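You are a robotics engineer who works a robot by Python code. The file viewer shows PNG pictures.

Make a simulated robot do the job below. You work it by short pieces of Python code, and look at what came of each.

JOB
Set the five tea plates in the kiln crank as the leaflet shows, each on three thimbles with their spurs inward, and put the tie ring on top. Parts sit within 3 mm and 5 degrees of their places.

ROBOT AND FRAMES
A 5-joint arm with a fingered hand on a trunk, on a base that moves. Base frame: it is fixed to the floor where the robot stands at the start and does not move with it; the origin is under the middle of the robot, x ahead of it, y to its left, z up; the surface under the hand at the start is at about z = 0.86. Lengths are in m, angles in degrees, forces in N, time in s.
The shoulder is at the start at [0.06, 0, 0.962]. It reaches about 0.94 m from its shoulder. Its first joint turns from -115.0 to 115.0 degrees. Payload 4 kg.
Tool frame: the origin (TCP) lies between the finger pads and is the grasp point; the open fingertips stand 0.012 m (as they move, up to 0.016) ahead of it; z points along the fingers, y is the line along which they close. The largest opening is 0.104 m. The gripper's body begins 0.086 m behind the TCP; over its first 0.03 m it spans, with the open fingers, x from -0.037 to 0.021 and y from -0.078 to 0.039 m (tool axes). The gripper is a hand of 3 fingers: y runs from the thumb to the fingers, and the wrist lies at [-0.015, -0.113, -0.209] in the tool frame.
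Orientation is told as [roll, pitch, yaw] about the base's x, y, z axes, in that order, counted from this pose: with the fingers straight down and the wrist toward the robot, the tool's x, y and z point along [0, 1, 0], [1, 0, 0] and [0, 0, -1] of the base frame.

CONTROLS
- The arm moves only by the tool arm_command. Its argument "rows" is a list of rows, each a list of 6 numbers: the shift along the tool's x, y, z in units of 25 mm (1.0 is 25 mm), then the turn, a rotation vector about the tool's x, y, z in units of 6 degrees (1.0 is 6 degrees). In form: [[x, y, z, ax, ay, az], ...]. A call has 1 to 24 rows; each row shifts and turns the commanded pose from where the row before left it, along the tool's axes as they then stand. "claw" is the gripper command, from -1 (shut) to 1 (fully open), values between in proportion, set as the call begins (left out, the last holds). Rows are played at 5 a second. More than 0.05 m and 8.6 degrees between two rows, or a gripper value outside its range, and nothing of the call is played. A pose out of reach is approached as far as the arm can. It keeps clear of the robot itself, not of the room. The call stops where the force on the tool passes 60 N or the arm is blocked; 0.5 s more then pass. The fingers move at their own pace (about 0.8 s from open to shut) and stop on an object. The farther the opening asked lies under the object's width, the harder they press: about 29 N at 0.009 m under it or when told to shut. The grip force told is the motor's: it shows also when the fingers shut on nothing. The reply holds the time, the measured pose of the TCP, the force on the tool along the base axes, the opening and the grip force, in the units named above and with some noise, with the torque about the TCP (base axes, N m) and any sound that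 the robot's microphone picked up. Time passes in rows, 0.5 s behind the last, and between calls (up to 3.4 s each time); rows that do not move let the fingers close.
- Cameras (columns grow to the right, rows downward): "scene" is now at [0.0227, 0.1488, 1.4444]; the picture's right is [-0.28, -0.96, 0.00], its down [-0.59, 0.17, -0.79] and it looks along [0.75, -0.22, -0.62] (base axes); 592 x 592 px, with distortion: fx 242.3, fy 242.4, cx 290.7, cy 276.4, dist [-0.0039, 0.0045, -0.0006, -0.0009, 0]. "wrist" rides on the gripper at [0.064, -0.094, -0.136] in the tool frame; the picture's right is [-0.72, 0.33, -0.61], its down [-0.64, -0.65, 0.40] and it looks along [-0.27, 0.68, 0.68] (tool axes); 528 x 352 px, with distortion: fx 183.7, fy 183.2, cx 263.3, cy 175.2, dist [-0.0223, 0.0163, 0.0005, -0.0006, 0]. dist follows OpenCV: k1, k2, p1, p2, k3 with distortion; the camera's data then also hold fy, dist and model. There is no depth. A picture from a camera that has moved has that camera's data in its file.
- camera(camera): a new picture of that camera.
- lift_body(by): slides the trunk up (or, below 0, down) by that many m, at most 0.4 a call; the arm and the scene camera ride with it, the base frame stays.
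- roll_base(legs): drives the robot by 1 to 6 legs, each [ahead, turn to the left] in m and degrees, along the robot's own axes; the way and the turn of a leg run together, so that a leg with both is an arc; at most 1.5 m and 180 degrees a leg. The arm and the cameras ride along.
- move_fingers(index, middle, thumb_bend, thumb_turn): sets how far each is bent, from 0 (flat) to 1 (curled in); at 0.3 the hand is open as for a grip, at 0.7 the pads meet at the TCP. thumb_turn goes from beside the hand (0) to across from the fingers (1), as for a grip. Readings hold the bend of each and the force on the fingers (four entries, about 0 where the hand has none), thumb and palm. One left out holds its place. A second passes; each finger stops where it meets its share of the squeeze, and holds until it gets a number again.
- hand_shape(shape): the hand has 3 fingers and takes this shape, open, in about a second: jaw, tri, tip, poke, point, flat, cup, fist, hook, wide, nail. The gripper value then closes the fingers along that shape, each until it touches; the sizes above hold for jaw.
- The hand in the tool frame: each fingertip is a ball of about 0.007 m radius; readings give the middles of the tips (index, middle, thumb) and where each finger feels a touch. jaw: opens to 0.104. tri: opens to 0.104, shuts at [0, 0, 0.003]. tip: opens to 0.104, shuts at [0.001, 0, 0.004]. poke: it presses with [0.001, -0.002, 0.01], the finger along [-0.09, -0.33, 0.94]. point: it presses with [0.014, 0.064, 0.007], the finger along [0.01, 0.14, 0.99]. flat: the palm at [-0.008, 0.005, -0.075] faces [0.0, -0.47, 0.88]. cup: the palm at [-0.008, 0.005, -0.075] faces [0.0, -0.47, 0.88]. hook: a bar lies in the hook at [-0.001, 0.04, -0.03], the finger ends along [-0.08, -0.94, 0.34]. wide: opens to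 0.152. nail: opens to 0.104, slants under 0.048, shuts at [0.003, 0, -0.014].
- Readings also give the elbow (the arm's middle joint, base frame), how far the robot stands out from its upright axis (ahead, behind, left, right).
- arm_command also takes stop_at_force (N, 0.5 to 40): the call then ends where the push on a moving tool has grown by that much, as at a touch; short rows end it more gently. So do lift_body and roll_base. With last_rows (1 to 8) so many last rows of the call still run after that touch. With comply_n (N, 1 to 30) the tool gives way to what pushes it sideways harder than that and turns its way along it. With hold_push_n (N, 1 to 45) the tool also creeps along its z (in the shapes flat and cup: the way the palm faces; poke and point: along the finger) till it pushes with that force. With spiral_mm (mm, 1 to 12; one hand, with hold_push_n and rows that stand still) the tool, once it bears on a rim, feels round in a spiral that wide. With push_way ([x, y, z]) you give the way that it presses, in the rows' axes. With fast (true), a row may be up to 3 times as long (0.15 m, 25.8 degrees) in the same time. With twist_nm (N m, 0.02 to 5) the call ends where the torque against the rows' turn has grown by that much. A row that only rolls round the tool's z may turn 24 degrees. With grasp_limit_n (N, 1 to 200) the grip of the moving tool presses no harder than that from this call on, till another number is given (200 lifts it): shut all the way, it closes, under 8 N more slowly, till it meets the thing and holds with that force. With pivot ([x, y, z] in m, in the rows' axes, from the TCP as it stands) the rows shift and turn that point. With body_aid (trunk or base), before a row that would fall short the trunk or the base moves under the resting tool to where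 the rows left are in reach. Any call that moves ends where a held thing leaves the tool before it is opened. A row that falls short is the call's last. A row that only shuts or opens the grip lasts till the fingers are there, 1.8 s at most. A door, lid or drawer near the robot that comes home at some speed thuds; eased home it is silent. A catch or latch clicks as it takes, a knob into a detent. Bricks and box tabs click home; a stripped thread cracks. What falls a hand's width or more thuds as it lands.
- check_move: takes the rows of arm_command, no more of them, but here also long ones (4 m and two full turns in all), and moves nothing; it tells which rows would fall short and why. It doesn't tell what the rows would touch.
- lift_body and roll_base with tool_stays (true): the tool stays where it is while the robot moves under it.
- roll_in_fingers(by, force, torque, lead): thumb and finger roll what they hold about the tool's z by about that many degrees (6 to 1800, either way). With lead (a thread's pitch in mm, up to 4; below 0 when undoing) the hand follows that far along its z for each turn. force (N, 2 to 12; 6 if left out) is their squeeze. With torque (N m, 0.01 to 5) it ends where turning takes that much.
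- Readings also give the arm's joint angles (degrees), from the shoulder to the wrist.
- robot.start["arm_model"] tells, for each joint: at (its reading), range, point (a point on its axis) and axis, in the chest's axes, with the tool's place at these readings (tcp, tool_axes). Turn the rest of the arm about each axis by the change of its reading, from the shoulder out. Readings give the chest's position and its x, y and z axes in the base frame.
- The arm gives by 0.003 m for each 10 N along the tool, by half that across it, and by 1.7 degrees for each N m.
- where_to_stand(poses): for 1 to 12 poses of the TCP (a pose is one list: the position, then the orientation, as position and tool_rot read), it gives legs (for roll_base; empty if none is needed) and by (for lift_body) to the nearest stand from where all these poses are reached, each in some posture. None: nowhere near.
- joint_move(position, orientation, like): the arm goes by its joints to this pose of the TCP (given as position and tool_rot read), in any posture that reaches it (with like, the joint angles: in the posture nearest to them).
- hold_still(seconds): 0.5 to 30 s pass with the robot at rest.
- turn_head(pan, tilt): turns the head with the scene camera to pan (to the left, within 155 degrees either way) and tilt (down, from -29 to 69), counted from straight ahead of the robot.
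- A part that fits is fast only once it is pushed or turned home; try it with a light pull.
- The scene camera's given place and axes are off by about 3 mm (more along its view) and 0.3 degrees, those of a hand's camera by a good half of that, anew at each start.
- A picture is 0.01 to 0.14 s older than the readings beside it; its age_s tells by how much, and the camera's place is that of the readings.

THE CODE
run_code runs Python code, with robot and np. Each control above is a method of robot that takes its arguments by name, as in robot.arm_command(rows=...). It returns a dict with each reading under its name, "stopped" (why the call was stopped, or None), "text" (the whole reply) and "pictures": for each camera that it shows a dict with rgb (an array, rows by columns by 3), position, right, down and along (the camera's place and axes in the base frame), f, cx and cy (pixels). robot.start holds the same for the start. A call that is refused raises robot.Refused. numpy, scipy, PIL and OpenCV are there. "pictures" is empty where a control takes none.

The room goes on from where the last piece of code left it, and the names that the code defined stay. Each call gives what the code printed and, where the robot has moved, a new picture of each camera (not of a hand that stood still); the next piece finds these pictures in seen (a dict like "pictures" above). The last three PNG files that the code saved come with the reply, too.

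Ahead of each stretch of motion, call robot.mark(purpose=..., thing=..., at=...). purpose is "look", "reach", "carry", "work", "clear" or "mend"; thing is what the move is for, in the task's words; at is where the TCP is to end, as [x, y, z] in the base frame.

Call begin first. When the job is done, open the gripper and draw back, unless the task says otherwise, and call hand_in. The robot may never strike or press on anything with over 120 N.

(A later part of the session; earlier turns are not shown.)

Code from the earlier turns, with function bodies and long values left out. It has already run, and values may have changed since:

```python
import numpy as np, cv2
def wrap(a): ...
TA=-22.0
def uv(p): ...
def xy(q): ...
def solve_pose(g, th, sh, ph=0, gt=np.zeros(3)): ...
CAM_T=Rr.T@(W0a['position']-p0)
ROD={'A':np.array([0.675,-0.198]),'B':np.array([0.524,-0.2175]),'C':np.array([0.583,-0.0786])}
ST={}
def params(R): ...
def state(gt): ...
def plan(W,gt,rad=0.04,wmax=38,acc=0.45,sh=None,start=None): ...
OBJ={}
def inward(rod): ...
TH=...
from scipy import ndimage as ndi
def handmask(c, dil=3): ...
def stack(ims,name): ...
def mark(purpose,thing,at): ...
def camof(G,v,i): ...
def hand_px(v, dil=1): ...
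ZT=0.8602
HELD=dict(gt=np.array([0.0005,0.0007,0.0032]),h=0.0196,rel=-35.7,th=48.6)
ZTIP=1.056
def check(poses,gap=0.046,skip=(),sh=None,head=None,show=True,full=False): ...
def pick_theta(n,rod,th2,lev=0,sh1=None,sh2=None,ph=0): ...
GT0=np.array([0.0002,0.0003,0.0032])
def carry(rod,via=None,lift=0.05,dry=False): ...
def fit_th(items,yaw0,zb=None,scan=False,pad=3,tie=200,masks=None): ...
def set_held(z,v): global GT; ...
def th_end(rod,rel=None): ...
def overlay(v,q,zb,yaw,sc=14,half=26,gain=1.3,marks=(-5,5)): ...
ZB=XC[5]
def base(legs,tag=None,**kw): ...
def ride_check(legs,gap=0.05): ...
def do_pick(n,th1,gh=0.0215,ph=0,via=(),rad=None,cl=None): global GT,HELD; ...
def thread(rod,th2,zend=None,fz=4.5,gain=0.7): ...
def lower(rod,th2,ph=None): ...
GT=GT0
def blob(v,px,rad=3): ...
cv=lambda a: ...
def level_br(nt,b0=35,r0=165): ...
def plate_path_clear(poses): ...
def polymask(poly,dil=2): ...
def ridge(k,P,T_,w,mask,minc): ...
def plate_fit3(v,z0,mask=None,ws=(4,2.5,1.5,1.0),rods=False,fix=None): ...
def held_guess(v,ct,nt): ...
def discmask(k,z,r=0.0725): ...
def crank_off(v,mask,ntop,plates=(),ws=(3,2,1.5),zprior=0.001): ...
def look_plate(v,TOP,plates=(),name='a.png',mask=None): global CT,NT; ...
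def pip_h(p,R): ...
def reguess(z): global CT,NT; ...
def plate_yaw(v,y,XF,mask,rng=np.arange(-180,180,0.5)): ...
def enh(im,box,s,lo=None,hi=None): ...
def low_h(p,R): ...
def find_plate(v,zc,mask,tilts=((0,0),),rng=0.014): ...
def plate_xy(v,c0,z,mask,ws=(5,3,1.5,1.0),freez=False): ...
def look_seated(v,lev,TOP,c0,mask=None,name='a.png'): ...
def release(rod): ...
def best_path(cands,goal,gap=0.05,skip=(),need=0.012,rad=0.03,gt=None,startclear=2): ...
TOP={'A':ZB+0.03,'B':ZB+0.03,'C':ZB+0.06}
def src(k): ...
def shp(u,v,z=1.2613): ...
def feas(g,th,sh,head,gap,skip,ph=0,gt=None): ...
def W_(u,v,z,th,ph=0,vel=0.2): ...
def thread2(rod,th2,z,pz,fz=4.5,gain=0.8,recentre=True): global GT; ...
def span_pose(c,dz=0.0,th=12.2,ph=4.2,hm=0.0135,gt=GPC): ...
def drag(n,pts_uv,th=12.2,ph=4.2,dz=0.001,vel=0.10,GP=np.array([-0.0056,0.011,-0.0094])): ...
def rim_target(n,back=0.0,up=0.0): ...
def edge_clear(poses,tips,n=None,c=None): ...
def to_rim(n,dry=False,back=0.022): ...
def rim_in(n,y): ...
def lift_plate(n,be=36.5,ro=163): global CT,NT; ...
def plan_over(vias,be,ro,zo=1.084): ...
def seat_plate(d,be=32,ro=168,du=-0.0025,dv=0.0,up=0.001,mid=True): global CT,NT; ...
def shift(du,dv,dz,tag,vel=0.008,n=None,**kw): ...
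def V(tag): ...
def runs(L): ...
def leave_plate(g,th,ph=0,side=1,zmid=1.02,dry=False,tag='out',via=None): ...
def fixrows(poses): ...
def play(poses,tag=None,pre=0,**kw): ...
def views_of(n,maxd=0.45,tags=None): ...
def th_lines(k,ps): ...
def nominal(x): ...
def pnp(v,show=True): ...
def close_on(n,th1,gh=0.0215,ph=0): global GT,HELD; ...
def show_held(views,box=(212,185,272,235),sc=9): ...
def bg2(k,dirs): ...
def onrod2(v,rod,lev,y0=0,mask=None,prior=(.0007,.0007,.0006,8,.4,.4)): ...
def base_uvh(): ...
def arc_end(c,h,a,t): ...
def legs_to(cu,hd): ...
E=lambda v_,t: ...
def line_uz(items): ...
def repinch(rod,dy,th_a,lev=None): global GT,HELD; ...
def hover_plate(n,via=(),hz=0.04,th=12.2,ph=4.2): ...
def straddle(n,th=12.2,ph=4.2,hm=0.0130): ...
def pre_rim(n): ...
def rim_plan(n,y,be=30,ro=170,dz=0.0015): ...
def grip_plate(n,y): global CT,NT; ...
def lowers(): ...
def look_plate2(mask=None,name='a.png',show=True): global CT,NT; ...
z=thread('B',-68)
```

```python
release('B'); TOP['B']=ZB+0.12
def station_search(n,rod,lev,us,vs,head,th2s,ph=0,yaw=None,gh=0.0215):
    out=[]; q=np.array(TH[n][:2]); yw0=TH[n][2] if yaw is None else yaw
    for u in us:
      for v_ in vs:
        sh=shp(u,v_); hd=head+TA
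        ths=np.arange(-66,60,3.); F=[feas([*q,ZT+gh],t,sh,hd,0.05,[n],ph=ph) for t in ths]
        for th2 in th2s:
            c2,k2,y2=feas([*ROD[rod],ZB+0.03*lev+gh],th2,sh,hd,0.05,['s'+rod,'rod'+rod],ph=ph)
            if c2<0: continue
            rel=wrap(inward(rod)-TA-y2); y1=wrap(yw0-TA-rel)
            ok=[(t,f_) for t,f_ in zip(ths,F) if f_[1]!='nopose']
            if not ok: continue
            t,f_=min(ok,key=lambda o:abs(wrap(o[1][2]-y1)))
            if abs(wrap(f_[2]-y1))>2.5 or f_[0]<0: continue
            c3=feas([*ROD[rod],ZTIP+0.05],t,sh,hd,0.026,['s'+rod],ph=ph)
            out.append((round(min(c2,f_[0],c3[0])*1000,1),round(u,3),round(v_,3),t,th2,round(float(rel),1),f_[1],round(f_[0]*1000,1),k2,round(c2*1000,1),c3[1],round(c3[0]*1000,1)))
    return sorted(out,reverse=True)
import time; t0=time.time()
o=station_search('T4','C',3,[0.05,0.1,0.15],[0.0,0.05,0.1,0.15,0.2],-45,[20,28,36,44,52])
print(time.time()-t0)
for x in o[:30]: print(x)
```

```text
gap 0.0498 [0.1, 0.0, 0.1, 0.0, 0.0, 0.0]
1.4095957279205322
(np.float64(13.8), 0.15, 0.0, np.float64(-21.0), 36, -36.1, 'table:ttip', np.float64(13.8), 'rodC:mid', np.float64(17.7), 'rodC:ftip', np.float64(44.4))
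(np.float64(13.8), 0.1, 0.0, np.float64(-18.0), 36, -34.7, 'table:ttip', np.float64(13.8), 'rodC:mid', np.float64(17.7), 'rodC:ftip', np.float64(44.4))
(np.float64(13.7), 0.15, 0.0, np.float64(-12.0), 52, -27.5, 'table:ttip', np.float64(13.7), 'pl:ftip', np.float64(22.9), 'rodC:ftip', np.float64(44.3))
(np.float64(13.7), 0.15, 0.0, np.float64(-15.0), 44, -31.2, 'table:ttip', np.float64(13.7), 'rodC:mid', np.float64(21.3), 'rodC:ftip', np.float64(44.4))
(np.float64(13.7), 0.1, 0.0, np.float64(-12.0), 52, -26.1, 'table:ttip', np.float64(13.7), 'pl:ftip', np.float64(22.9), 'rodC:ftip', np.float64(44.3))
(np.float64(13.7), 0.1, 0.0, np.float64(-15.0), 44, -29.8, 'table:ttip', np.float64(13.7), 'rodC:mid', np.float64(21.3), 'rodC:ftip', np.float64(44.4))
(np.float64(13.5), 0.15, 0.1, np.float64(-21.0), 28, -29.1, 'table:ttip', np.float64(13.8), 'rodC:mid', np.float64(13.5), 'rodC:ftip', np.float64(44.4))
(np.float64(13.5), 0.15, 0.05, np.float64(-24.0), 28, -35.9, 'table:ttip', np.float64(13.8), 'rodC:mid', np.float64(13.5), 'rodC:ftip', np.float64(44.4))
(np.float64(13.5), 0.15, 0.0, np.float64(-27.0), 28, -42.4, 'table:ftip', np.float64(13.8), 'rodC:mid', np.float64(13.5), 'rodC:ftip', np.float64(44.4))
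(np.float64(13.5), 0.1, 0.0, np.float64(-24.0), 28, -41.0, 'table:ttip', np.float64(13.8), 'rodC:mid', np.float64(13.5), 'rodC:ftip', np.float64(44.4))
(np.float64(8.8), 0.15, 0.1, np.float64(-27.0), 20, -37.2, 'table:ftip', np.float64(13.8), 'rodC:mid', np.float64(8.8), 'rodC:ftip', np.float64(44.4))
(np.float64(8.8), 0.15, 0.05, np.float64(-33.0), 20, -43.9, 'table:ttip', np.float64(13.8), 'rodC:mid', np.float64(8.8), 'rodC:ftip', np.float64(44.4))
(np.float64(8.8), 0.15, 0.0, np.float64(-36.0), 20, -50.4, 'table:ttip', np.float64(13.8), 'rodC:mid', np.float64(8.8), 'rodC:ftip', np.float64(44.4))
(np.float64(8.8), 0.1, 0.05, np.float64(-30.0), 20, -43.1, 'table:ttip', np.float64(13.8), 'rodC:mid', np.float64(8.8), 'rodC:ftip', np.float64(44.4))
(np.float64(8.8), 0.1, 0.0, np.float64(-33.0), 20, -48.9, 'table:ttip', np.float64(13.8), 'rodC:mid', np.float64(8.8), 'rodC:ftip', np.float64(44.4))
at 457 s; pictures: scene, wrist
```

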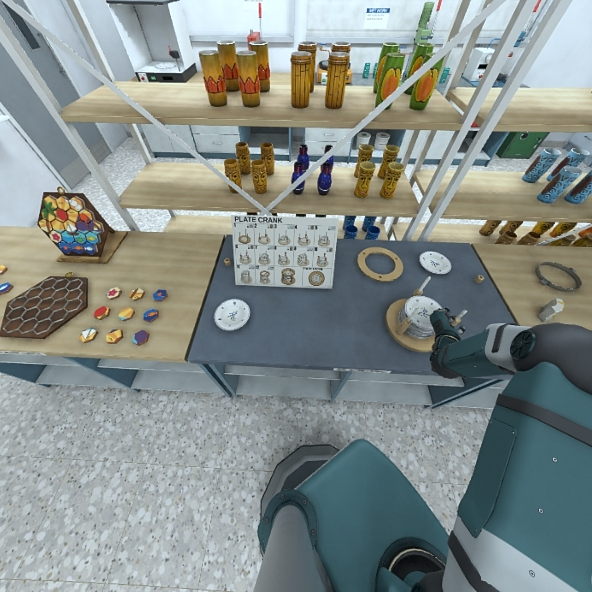

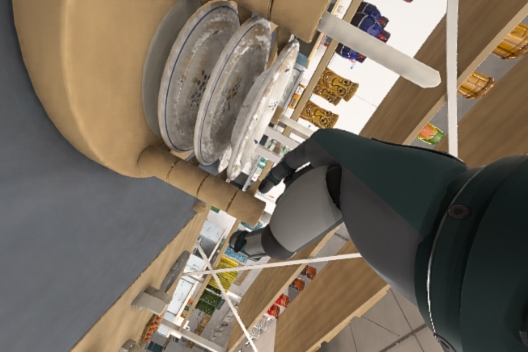

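```python
s=state(GT0); qu=uv(ROD['B']); print(uv(s[:2]),s[2:])
cands=[]
for du in (-0.012,-0.006,0,0.006):
  for dv in (-0.006,0,0.006):
    for tm in (-70,-62,-54):
      cands.append([W_(qu[0]+du*0.5,qu[1]+dv*0.5,s[2]+0.03,tm,0,0.1),W_(qu[0]+du,qu[1]+dv,1.085,tm+12,0,0.15)])
mv=best_path(cands,[W_(0.60,0.03,1.115,-18,0,0.18)],skip=['sB'],need=0.014); c_=check(mv,0.05)
legs=legs_to([0.105,0.07],-72); print(legs)
```

```text
[ 0.5699 -0.0076] [  0.9944 -70.01    -0.0666]
best 17.7 ('rodB', 'ttip') 10 rows [([0.568, -0.009], [1.024, -62.0, 0.0]), ([0.568, -0.009], [1.085, -50.0, 0.0])]
10 rows; joint margins [83. 54. 37. 59. 96.] | clear: sB 9(ttip@0) rodB 18(ttip@0) pl 32(ftip@0) rodC 41(palm@0) sC 58(palm@0)
[[np.float64(0.2373), -16.9], [np.float64(0.0999), 0]]
at 457 s; pictures: none, as the robot has not moved
```

```python
mark('clear','thimble',mv[-1][0]); r=play(mv,'exB3')
v=ST['c']; v['use']=['ring','P5']; v['mask']=handmask(v,4); pnp(v)
zf,pt=onrod2(v,'B',3); stack([pt.show(),overlay(v,ROD['B'],ZB+0.09,inward('B'))],'a.png')
print(ride_check(legs))
```

```text
t 459.9 F [-0.8, 0.0, -1.0] gap 0.0495 0.0  {'stops so far': 1}
  err mm [-1.4 -0.6 -1.3] deg [ 0.29  0.15 -0.19]
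pnp [-0.3 -0.4 -0.3 -2.8 -0.1  1.5] [(322, 0.24)]
exB3 B off [-0.5  1.1] dz -0.2 yaw err -6.2 +- 0.6 [ 0.4 -0. ] 3.8
ride: arm (np.float64(0.05), 'rodB', 'ttip') base to uprights 0.039 end uv [0.105 0.07 ] shoulder [0.1257 0.0118] head -71.99999999999997 tcp [ 0.6066 -0.4455]
(np.float64(0.05), np.float64(0.039))
at 460 s; pictures: scene, wrist, a.png
```

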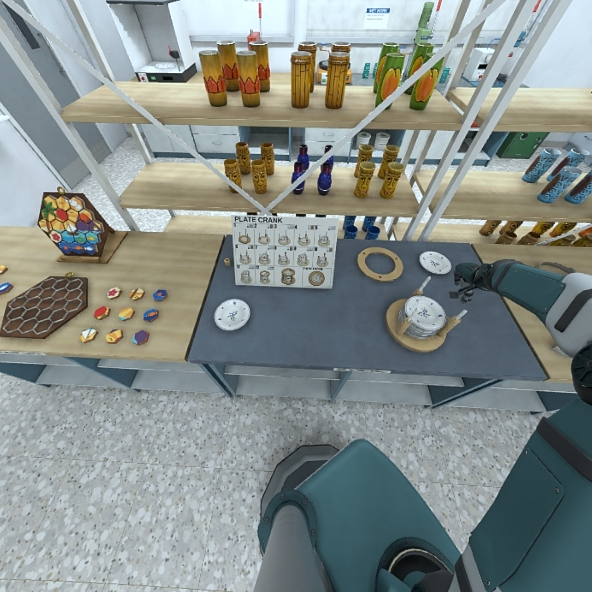

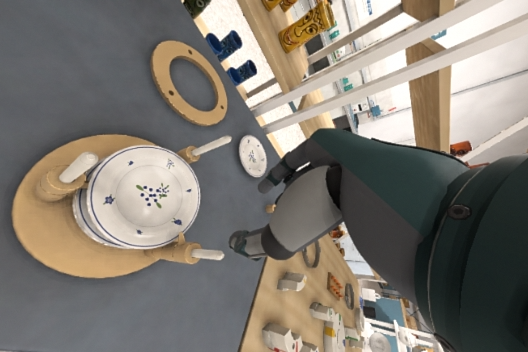

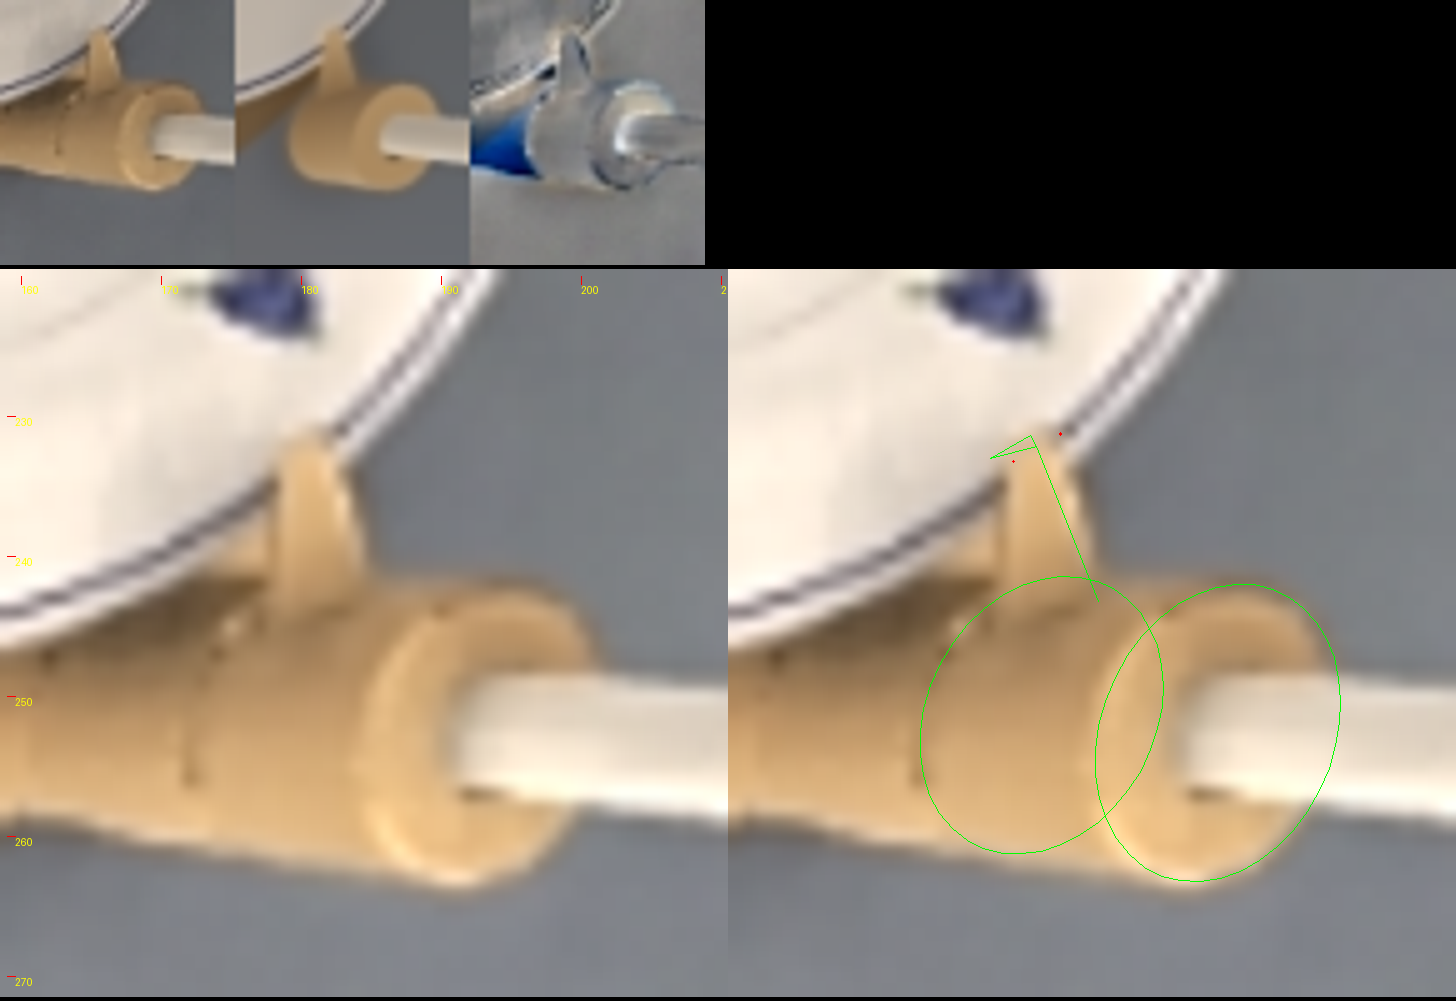

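```python
mark('reach','thimble',np.r_[TH['T4'][:2],ZT+0.0215])
r=base(legs,'rideT4'); print(r['stopped'])
th1=pick_theta('T4','C',38,lev=3); print(th1)
for t in (-15,-21,-27): print(t,feas([*TH['T4'][:2],ZT+0.0215],t,ST['sh'],ST['head'],0.05,['T4']))
```

```text
t 462.9 stop None p [0.401, -0.6389, 1.1167] [-17.9, 0.3, -42.6] F [0.4, 0.5, 0.4] [-0.01, -0.01, -0.01] gap 0.0495 0.1
base [0.1293, 0.0261, -93.7] shoulder uv [0.1272 0.0138] 1.261336 head -71.7 q [-28.8, 37.7, 0.0, 89.8, 0.0, 12.1, -28.4] {'stops so far': 1}
None
-17.172433366092026
-15 (np.float64(0.013744948974278248), 'table:ttip', np.float64(-2.7738087138402676))
-21 (np.float64(0.013758389675208482), 'table:ttip', np.float64(4.145435890498845))
-27 (np.float64(0.013768999404785487), 'table:ftip', np.float64(10.167758928020998))
at 463 s; pictures: scene, wrist
```

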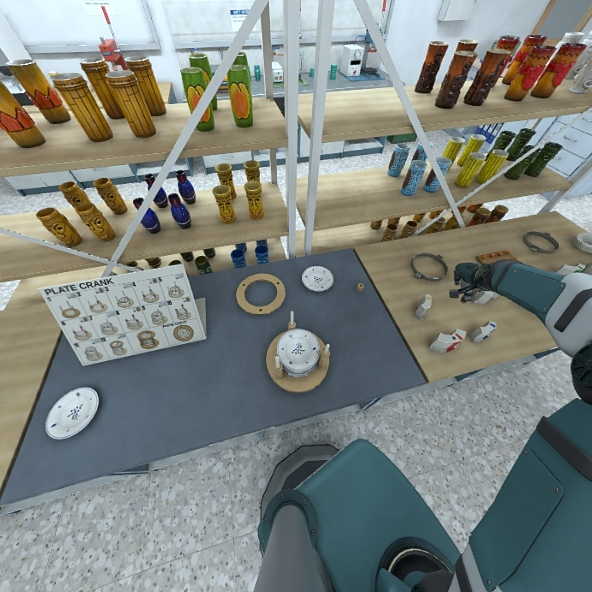

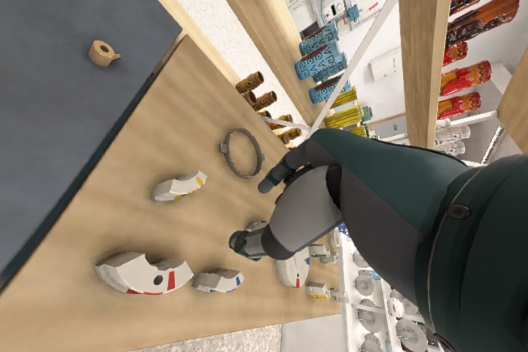

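```python
z,sd,rms,pats=fit_th([(ST['c'],TH['T4'][:2])],TH['T4'][2]); print(z,sd,rms,uv(z[1:3]),z[0]-TA)
q=uv(TH['T4'][:2])
mv=plan([W_(0.79,-0.29,1.03,-17,0,0.22),W_(q[0],q[1],0.935,-17,0,0.15)],GT0,rad=0.08); c_=check(mv,0.05); assert c_[0]>0.01 and c_[1]>1
play(mv,'hovT4')
z,sd,rms,pats=fit_th([(ST['c'],TH['T4'][:2])],TH['T4'][2]); print(z,sd,rms,uv(z[1:3]),z[0]-TA)
stack([pats[0].show()],'a.png')
```

```text
[305.1384   0.6787  -0.5686] [0.2659 0.     0.    ] 2.730507029007416 [ 0.8423 -0.273 ] 327.13842268649984
12 rows; joint margins [ 62.  56.  49. 101. 144.] | clear: T4 39(ftip@11) table 67(ttip@11) P5 107(finger@11) mould 123(ttip@2) rodB 168(fore@11)
t 465.7 F [-0.1, -0.6, -0.4] gap 0.0495 0.0  {'stops so far': 1}
  err mm [ 0.1  0.4 -1.5] deg [ 0.39  0.12 -0.17]
[303.9337   0.6791  -0.5685] [0.5878 0.     0.    ] 2.129496160877255 [ 0.8427 -0.2727] 325.9337203541469
at 466 s; pictures: scene, wrist, a.png
```

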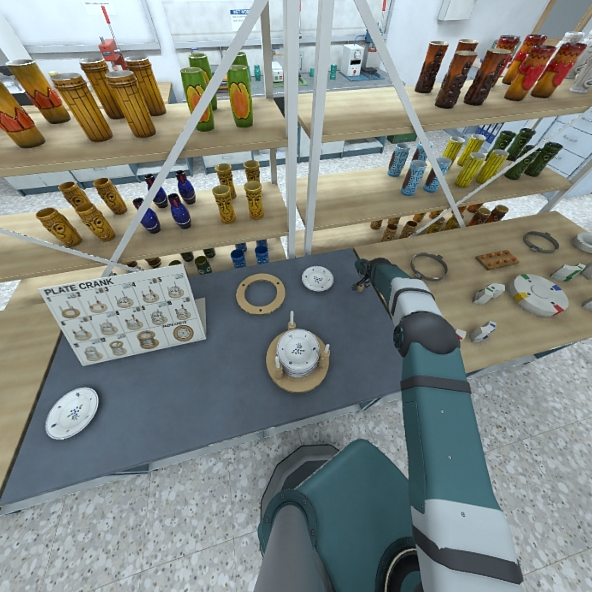

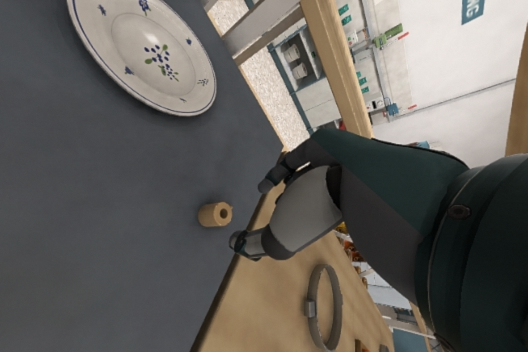

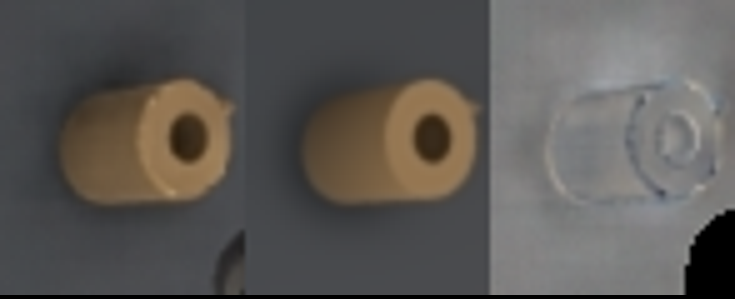

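```python
TH['T4']=[z[1],z[2],305.0]; OBJ['T4']=(np.array(z[1:3]),0.02,0.89)
th1=pick_theta('T4','C',40,lev=3); print(th1)
zz=do_pick('T4',th1,gh=0.0215); vgrip=ST['c']; print(HELD, wrap(305-params(ST['R'])[0]))
```

```text
-15.857296642779966
5 rows; joint margins [ 62.  73.  43. 101. 146.] | clear: table 14(ttip@4) P5 77(finger@4) rodB 136(fore@4) sB 167(fore@4) crank 181(cam@4)
t 467.1 F [-0.2, -0.3, -0.9] gap 0.0495 0.0  {'stops so far': 1}
  err mm [ 0.8 -1.1  1.5] deg [-0.35 -0.03  0.22]
 before [  0.6788  -0.5686 305.    ] 3.7 off along/across mm [-1.4  0.5] h 0.0231 rms 2.0
t 468.8 stop None p [0.6798, -0.5682, 0.8869] [-16.2, -0.3, -23.3] F [-1.3, 0.1, 0.1] [-0.03, -0.01, -0.02] gap 0.0176 5.9
  tips [[0.0002, 0.0156, 0.0048], [-0.0088, -0.0041, -0.0518], [-0.0006, -0.0205, 0.0031]] ff [6.4, 0.0, 0.0, 0.0, 6.5, 0.0]
 after [  0.679   -0.5689 305.    ] 4.8 2.6 {'n': 'T4', 'gt': array([ 0.0007, -0.0008,  0.0031]), 'h': 0.023071481575209107, 'rel': -31.589111926639703, 'th': -16.18447106841557, 'ph': 0, 'rel0': -31.58911628185217}
{'n': 'T4', 'gt': array([ 0.0007, -0.0008,  0.0031]), 'h': 0.023071481575209107, 'rel': -31.589111926639703, 'th': -16.18447106841557, 'ph': 0, 'rel0': -31.58911628185217} -31.58911748439317
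at 469 s; pictures: scene, wrist, b.png
```

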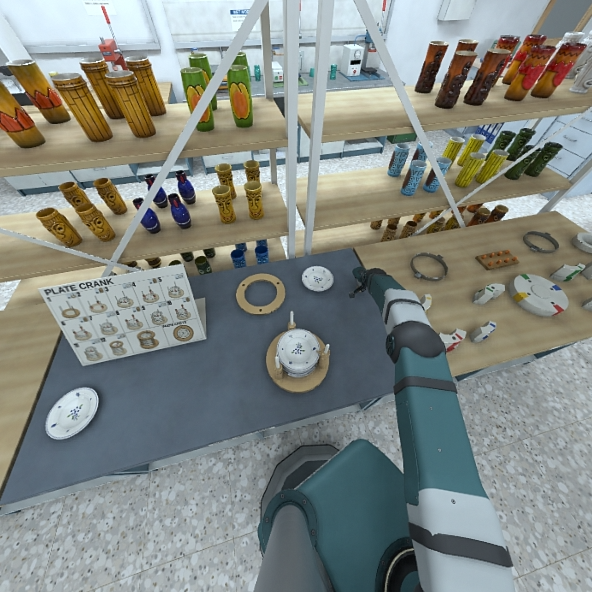

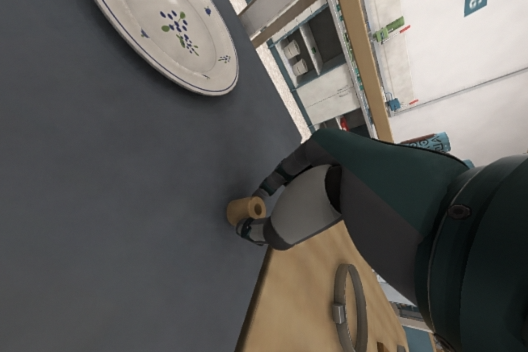

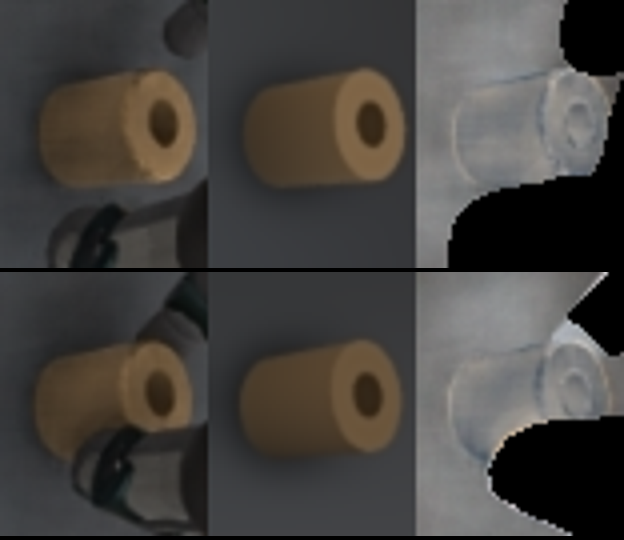

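```python
OBJ.pop('T4',None); REL=HELD['rel']
via=[[*xy([0.72,-0.14]),ZTIP+0.023+0.05]]
poses=carry('C',via=via,dry=True)
z=carry('C',via=via); show_held([vgrip,ST['c']])
```

```text
17 rows; joint margins [ 24.  30.  13. 101. 146.] | clear: table 24(ttip@0) rodC 26(ttip@16) rodB 70(ttip@11) rodA 75(ftip@11) P5 83(finger@0)
held (0.0301, 'rodC', 14)
17 rows; joint margins [ 24.  30.  13. 101. 146.] | clear: table 24(ttip@0) rodC 26(ttip@16) rodB 70(ttip@11) rodA 75(ftip@11) P5 83(finger@0)
held (0.0301, 'rodC', 14)
t 472.7 F [0.0, 0.2, 0.1] gap 0.0171 5.9  {'stops so far': 1}
  err mm [ 0.5 -0.2 -1.1] deg [ 0.03 -0.28 -0.2 ]
pnp [ 0.1 -0.  -0.3  0.9 -1.1 -0.3] [(108, 0.25)]
in tool [ 0.0006 -0.0007  0.003 ] rel -31.6 +- 8.0 yaw -16.8 tilt [-0.7 -0.2] rms 3.48
bottom-rod mm [ 0.7 -0.6] state-rod [ 0.5 -0.3] 1.085712236845556
at 473 s; pictures: scene, wrist, a.png, b.png
```

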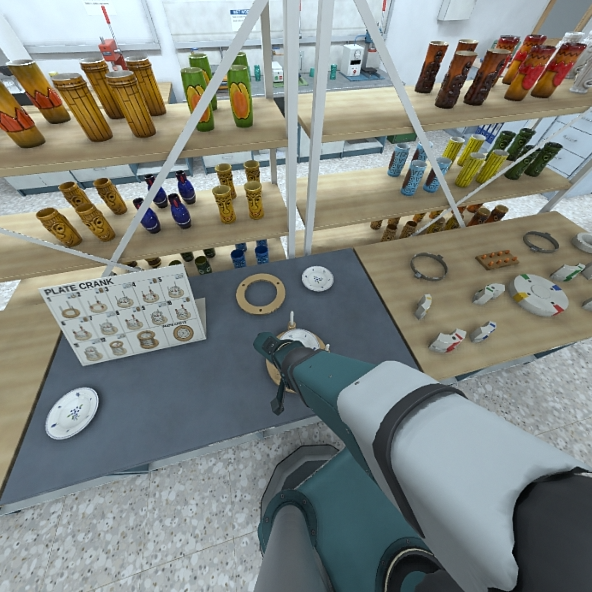

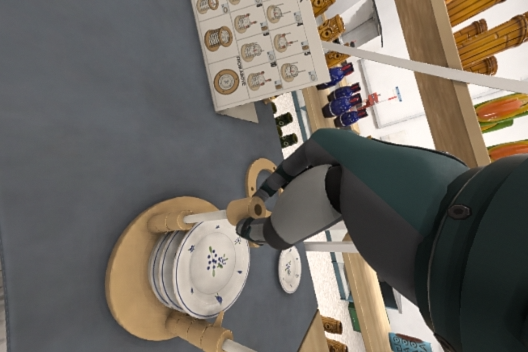

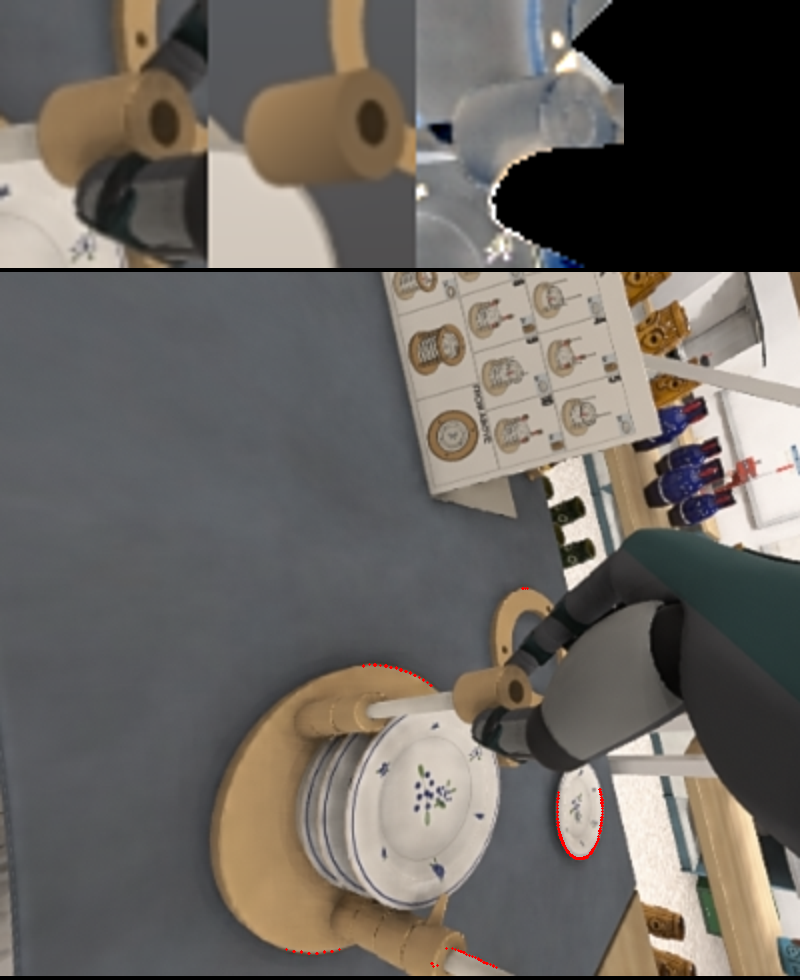

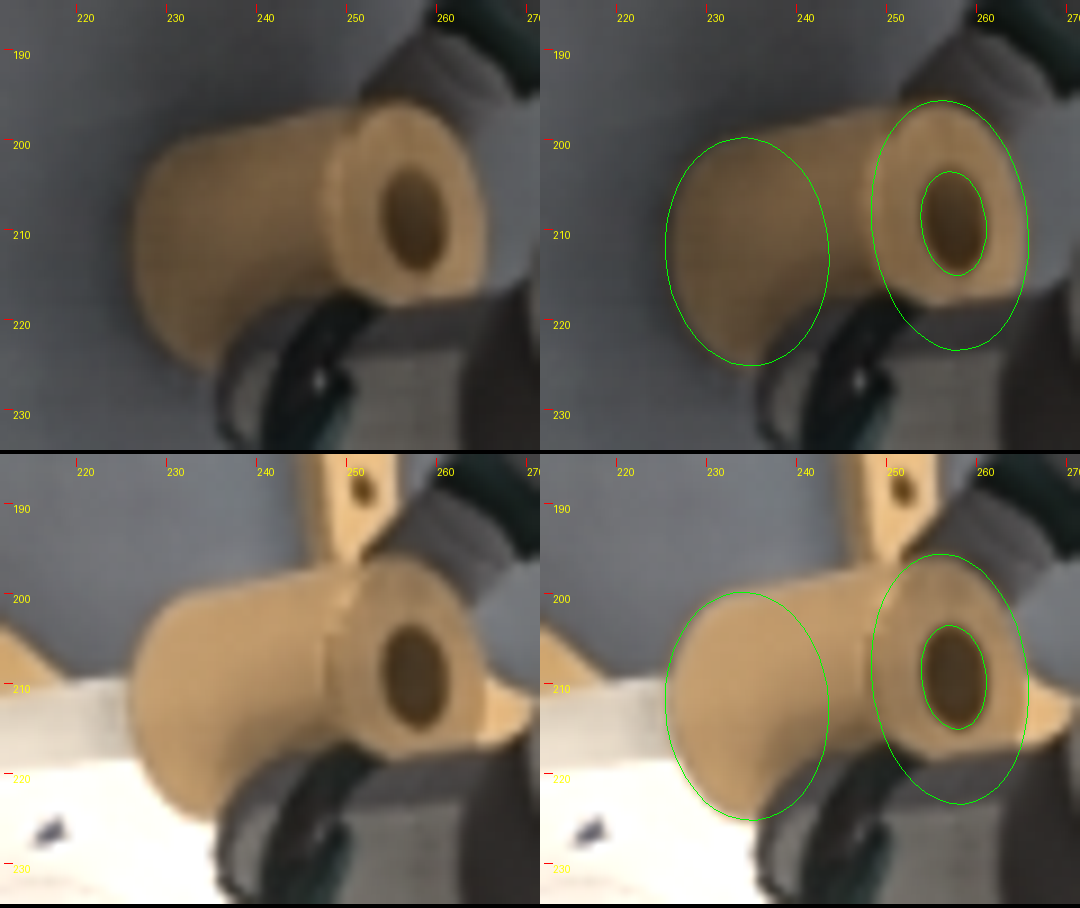

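```python
set_held(z,ST['c']); HELD['rel']=REL; print(th_end('C'))
z=thread('C',th_end('C'))
```

```text
held [ 0.0006 -0.0007  0.0031] 0.023 -31.6
39.457522209394185
27 rows; joint margins [ 24.  34.   3.  70. 118.] | clear: rodC 17(mid@19) rodB 57(palm@26) pl 65(ftip@26) sB 85(palm@26) rodA 88(finger@23)
t 476.1 F [2.7, -0.5, -0.1] gap 0.0183 6.1  {'stops so far': 1}
t 479.0 F [0.84, -0.48, 0.37] gap 0.0183 5.7  {'stops so far': 1}
  err mm [-1.1 -0.4  1.9] deg [-0.04  0.12  0.05]
pnp [ 0.4 -0.2 -0.8  0.   0.3 -0.9] [(106, 0.16)]
state-rod [-0.5 -0.6] [ 1.0374 39.3246  0.0558] ff [7.4, 0.0, 0.1, 0.1, 6.1, 0.0] yaw err by rel -0.0
in tool [ 0.0013 -0.0012  0.0025] rel -30.4 +- 0.2 yaw -81.1 tilt [ 1.2 -0.2] rms 3.08
yaw err 1.2 off [-0.6 -0.1]
at 479 s; pictures: scene, wrist, a.png
```

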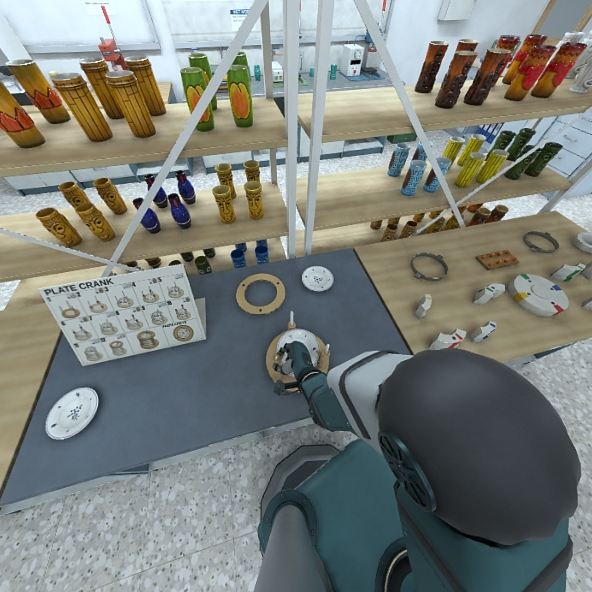

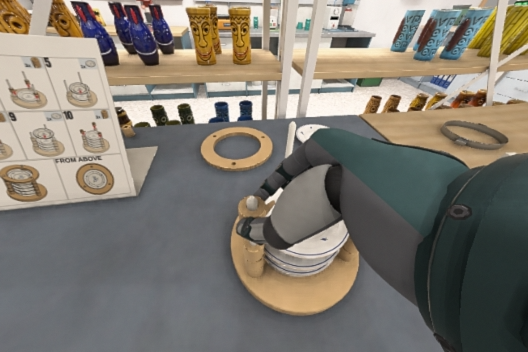

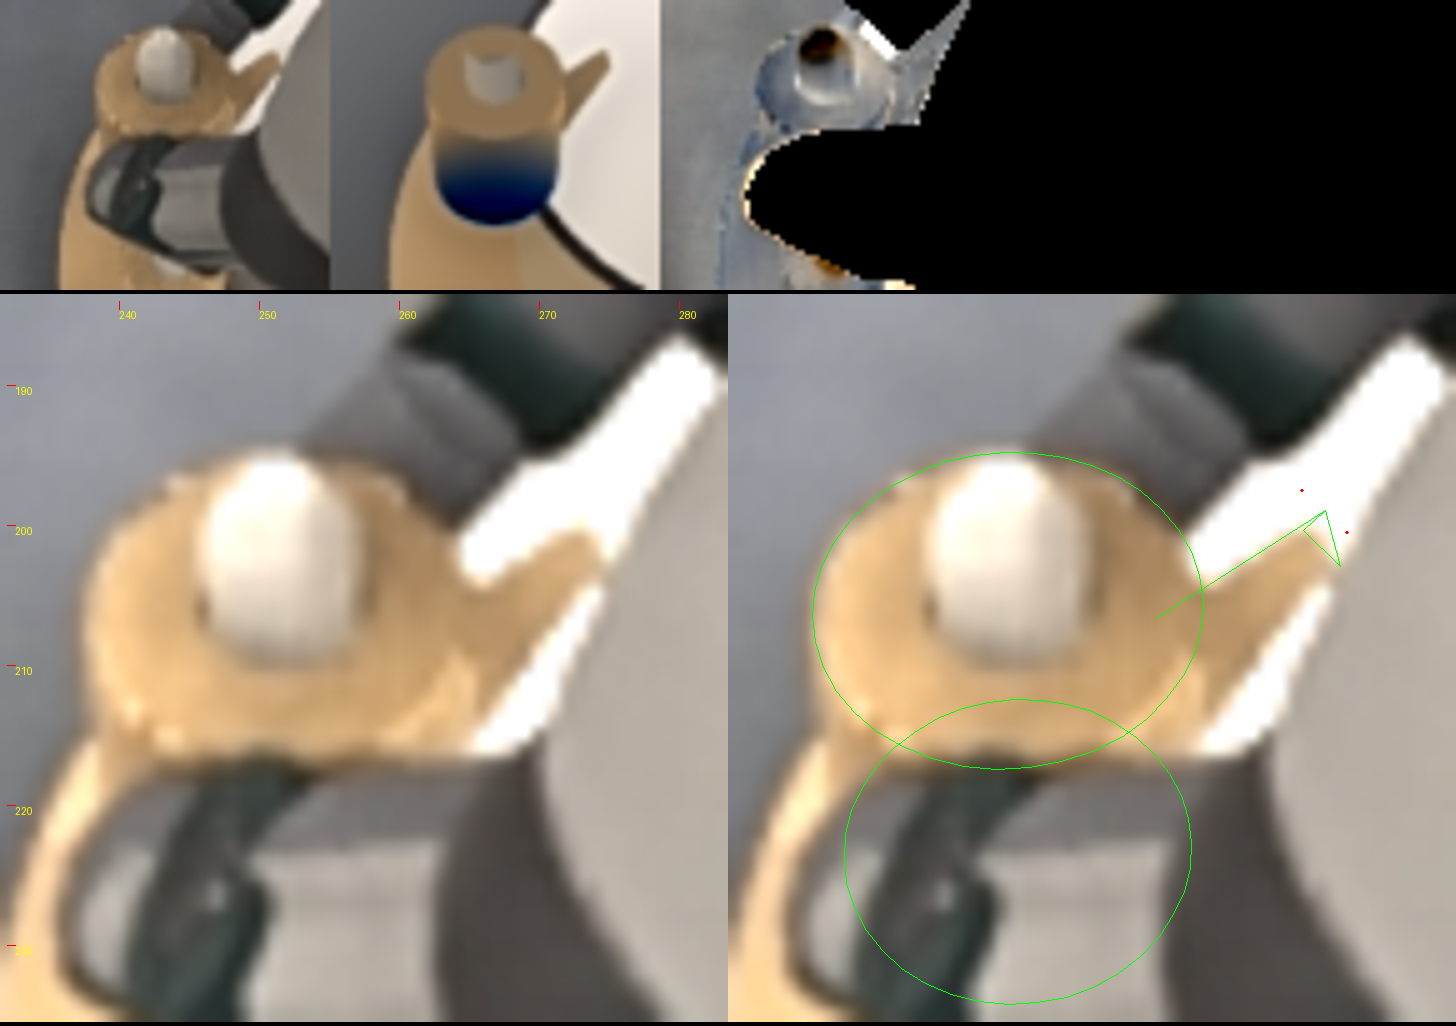

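```python
z=lower('C',40)
```

```text
4 rows; joint margins [ 29.  49.   3.  63. 118.] | clear: rodC 20(mid@3) pl 30(ftip@3) rodB 50(palm@2) sB 58(palm@3) rodA 89(finger@0)
t 480.3 F [0.0, -2.8, 0.3] gap 0.0184 6.0  {'stops so far': 1}
  err mm [-0.1 -0.   0.9] deg [-0.16  0.4   0.19]
t 481.7 F [-0.6, -0.7, 0.1] gap 0.0182 6.2 STOP stopped in row 5: the force on the tool changed by as much as was aske {'stops so far': 1}
  err mm [-0.6 -0.3  5. ] deg [-0.01  0.18 -0.17]
pnp [ 0.6  0.7 -0.2  0.5  0.2  0.1] [(182, 0.2)]
seat: state-rod [0.1 0.4] z-zs mm -0.2 [39.8659  0.133 ] yaw err by rel -0.4
C off mm [ 0. -0.] zb 0.9719 yaw err -0.2 +- 0.4 tilt [0.1 0.1] rms 3.07
at 482 s; pictures: scene, wrist, a.png
```

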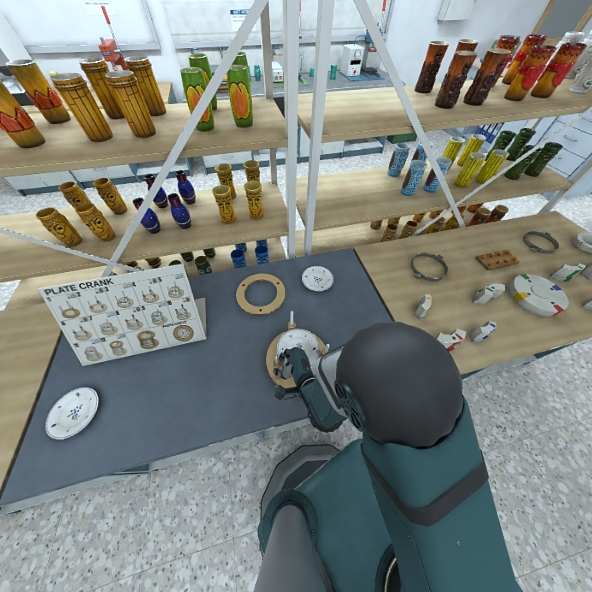

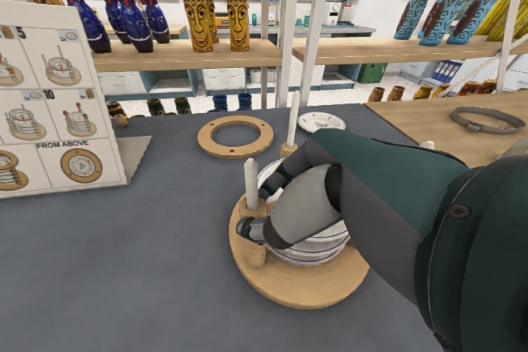

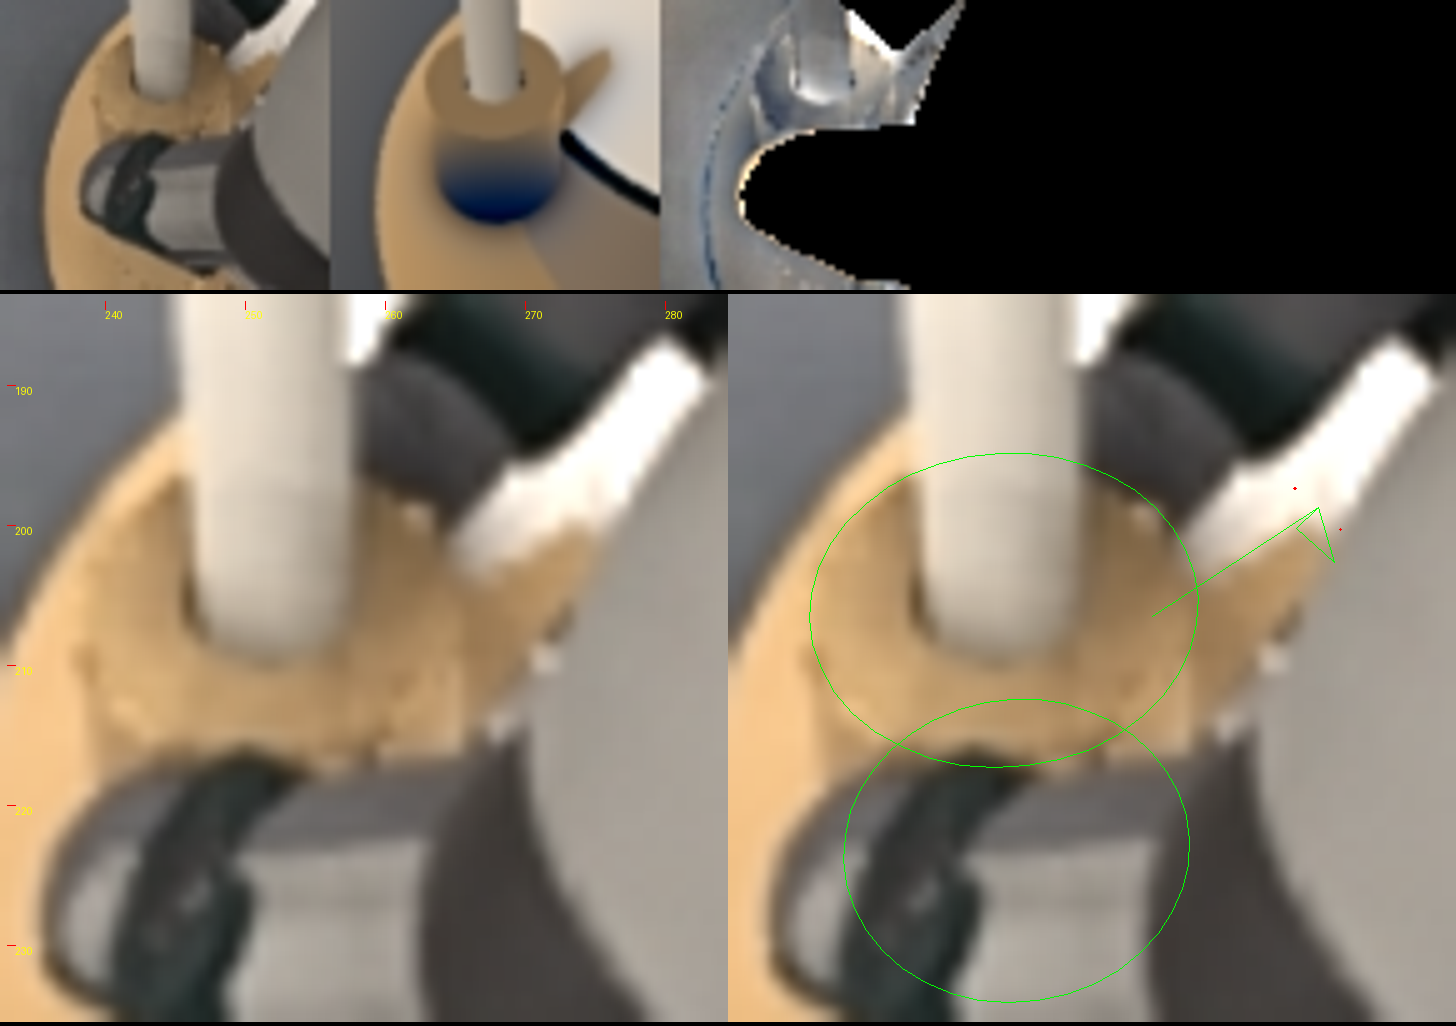

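```python
release('C'); TOP['C']=ZB+0.12
s=state(GT0); qu=uv(ROD['C']); qb=uv(ROD['B']); print(uv(s[:2]),s[2:])
for g_ in ([0.595,-0.009,1.085,20],[0.595,0.0,1.085,15],[0.60,0.02,1.085,20],[0.585,-0.009,1.08,25]):
    p_,R_,yw,al=solve_pose(np.r_[xy(g_[:2]),g_[2]],g_[3],ST['sh'],0,GT0); k=camof(p_,R_) if False else None
    print(g_,feas([*xy(g_[:2]),g_[2]],g_[3],ST['sh'],ST['head'],0.05,[]),'cam uv',uv((p_+R_@CAM_T)[:2]).round(3),(p_+R_@CAM_T)[2].round(3))
cands=[]
for du in (-0.004,0,0.006,0.012):
  for dv in (-0.006,0,0.006):
    for tm in (40,32,24):
      cands.append([W_(qu[0]+du*0.5,qu[1]+dv*0.5,s[2]+0.03,0.5*(40+tm),0,0.1),W_(qu[0]+du,qu[1]+dv,1.083,tm,0,0.15)])
mv=best_path(cands,[W_(0.595,0.0,1.087,18,0,0.18)],skip=['sC'],need=0.014); c_=check(mv,0.05)
```

```text
gap 0.0494 [0.0, 0.0, 0.1, 0.0, 0.0, 0.1]
[0.5691 0.1414] [ 0.9938 39.8966  0.1039]
[0.595, -0.009, 1.085, 20] (np.float64(0.02309336017525856), 'rodB:ttip', np.float64(-30.903793407756794)) cam uv [0.519 0.05 ] 1.237
[0.595, 0.0, 1.085, 15] (np.float64(0.02551425589035626), 'rodB:ttip', np.float64(-23.953538199725557)) cam uv [0.518 0.062] 1.235
[0.6, 0.02, 1.085, 20] (np.float64(0.040062996487229184), 'rodB:ttip', np.float64(-27.32160245529326)) cam uv [0.52  0.075] 1.237
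[0.585, -0.009, 1.08, 25] (np.float64(0.020665270922871754), 'rodB:ttip', np.float64(-36.23413800719214)) cam uv [0.507 0.047] 1.232
best 18.7 ('rodC', 'ftip') 9 rows [([0.569, 0.142], [1.024, 40.0, 0.0]), ([0.569, 0.142], [1.083, 40.0, 0.0])]
9 rows; joint margins [ 29.  33.   2.  64. 118.] | clear: sC 10(ftip@0) rodC 19(ftip@2) rodB 28(ttip@8) pl 32(ftip@0) sB 60(palm@0)
at 483 s; pictures: scene, wrist
```

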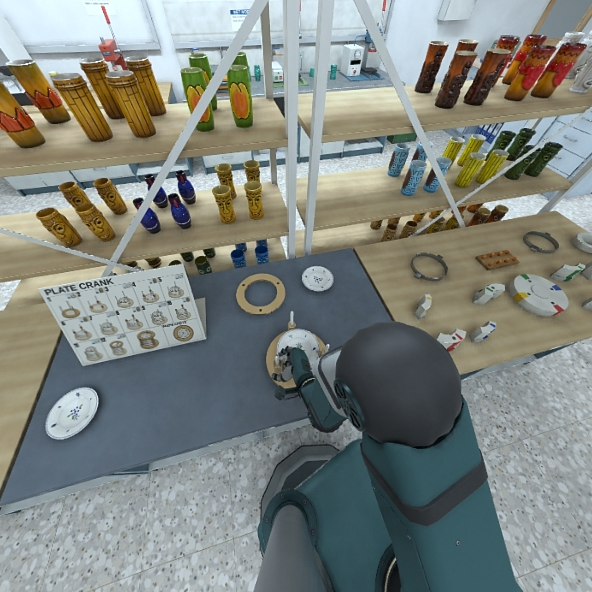

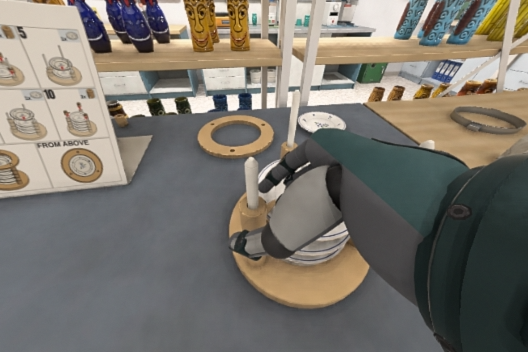

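```python
CR=np.array([[-0.72,0.33,-0.61],[-0.64,-0.65,0.40],[-0.27,0.68,0.68]])
def px_from(p_,R_,X):
    Xc=(np.atleast_2d(X)-(p_+R_@CAM_T))@R_@CR.T; return np.c_[263.3+183.7*Xc[:,0]/Xc[:,2],175.2+183.2*Xc[:,1]/Xc[:,2]]
hm=hand_px(ST['c']); dist=ndi.distance_transform_edt(~hm)
def spur_pts(rod,lev):
    a=np.radians(inward(rod)); return np.array([[*ROD[rod],ZB+0.03*lev+0.03],[*(ROD[rod]+0.029*np.array([np.cos(a),np.sin(a)])),ZB+0.03*lev+0.016]])
def view_q(g_,rods,lev):
    p_,R_,yw,al=solve_pose(np.r_[xy(g_[:2]),g_[2]],g_[3],ST['sh'],0,GT0); out=[]
    for rod in rods:
        P2=px_from(p_,R_,spur_pts(rod,lev)); out.append((rod,P2.round(0).tolist(),[round(float(dist[int(np.clip(q[1],0,351)),int(np.clip(q[0],0,527))])) for q in P2]))
    return out
for g_ in ([0.595,0.0,1.087,18],[0.595,-0.02,1.087,18],[0.60,-0.03,1.087,15],[0.61,-0.02,1.087,10],[0.58,-0.02,1.087,20],[0.62,0.0,1.087,10]):
    print(g_,view_q(g_,'BC',3),feas([*xy(g_[:2]),g_[2]],g_[3],ST['sh'],ST['head'],0.05,[])[:2])
```

```text
[0.595, 0.0, 1.087, 18] [('B', [[241.0, 261.0], [219.0, 252.0]], [5, 8]), ('C', [[87.0, 266.0], [126.0, 253.0]], [141, 100])] (np.float64(0.02810215095663545), 'rodB:ttip')
[0.595, -0.02, 1.087, 18] [('B', [[226.0, 262.0], [203.0, 253.0]], [5, 24]), ('C', [[57.0, 275.0], [102.0, 259.0]], [172, 124])] (np.float64(0.023128407904384092), 'rodB:ttip')
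[0.6, -0.03, 1.087, 15] [('B', [[213.0, 264.0], [190.0, 254.0]], [17, 36]), ('C', [[31.0, 269.0], [83.0, 255.0]], [196, 144])] (np.float64(0.023246323627692373), 'rodB:ttip')
[0.61, -0.02, 1.087, 10] [('B', [[211.0, 269.0], [189.0, 254.0]], [22, 37]), ('C', [[35.0, 246.0], [86.0, 239.0]], [192, 141])] (np.float64(0.023862426732979385), 'rodB:ttip')
[0.58, -0.02, 1.087, 20] [('B', [[228.0, 250.0], [206.0, 244.0]], [0, 21]), ('C', [[67.0, 268.0], [109.0, 253.0]], [161, 117])] (np.float64(0.025104838727873197), 'rodB:ttip')
[0.62, 0.0, 1.087, 10] [('B', [[224.0, 281.0], [203.0, 265.0]], [20, 26]), ('C', [[59.0, 255.0], [105.0, 247.0]], [168, 121])] (np.float64(0.030566110104316077), 'rodB:ttip')
at 483 s; pictures: none, as the robot has not moved
```

```python
mv=best_path(cands,[W_(0.60,-0.022,1.087,16,0,0.18)],skip=['sC'],need=0.014); c_=check(mv,0.05); assert c_[1]>1
mark('clear','thimble',mv[-1][0]); r=play(mv,'exC3')
v=ST['c']; v['use']=['ring','P5']; v['mask']=handmask(v,4); pnp(v)
zb_,ptb=onrod2(v,'B',3); zc_,ptc=onrod2(v,'C',3)
stack([np.hstack([ptb.show()]),overlay(v,ROD['B'],ZB+0.09,inward('B')),overlay(v,ROD['C'],ZB+0.09,inward('C'))],'a.png')
```

```text
best 18.7 ('rodC', 'ftip') 10 rows [([0.569, 0.142], [1.024, 40.0, 0.0]), ([0.569, 0.142], [1.083, 40.0, 0.0])]
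10 rows; joint margins [ 29.  34.   2.  63. 118.] | clear: sC 10(ftip@0) rodC 19(ftip@2) rodB 23(ttip@9) pl 31(ftip@0) sB 59(palm@0)
t 485.5 F [-0.3, -0.5, -0.5] gap 0.05 0.0  {'stops so far': 1}
  err mm [-0.3 -0.2 -1.5] deg [-0.28 -0.27  0.02]
pnp [ 0.3  0.3 -0.8  0.2 -1.9 -1.2] [(369, 0.33)]
exC3 B off [-0.6  0.2] dz -0.4 yaw err -6.1 +- 0.6 [0.5 0.3] 4.3
exC3 C off [-0.6 -0.3] dz -0.6 yaw err 1.4 +- 0.3 [-1.   1.1] 4.4
at 486 s; pictures: scene, wrist, a.png
```

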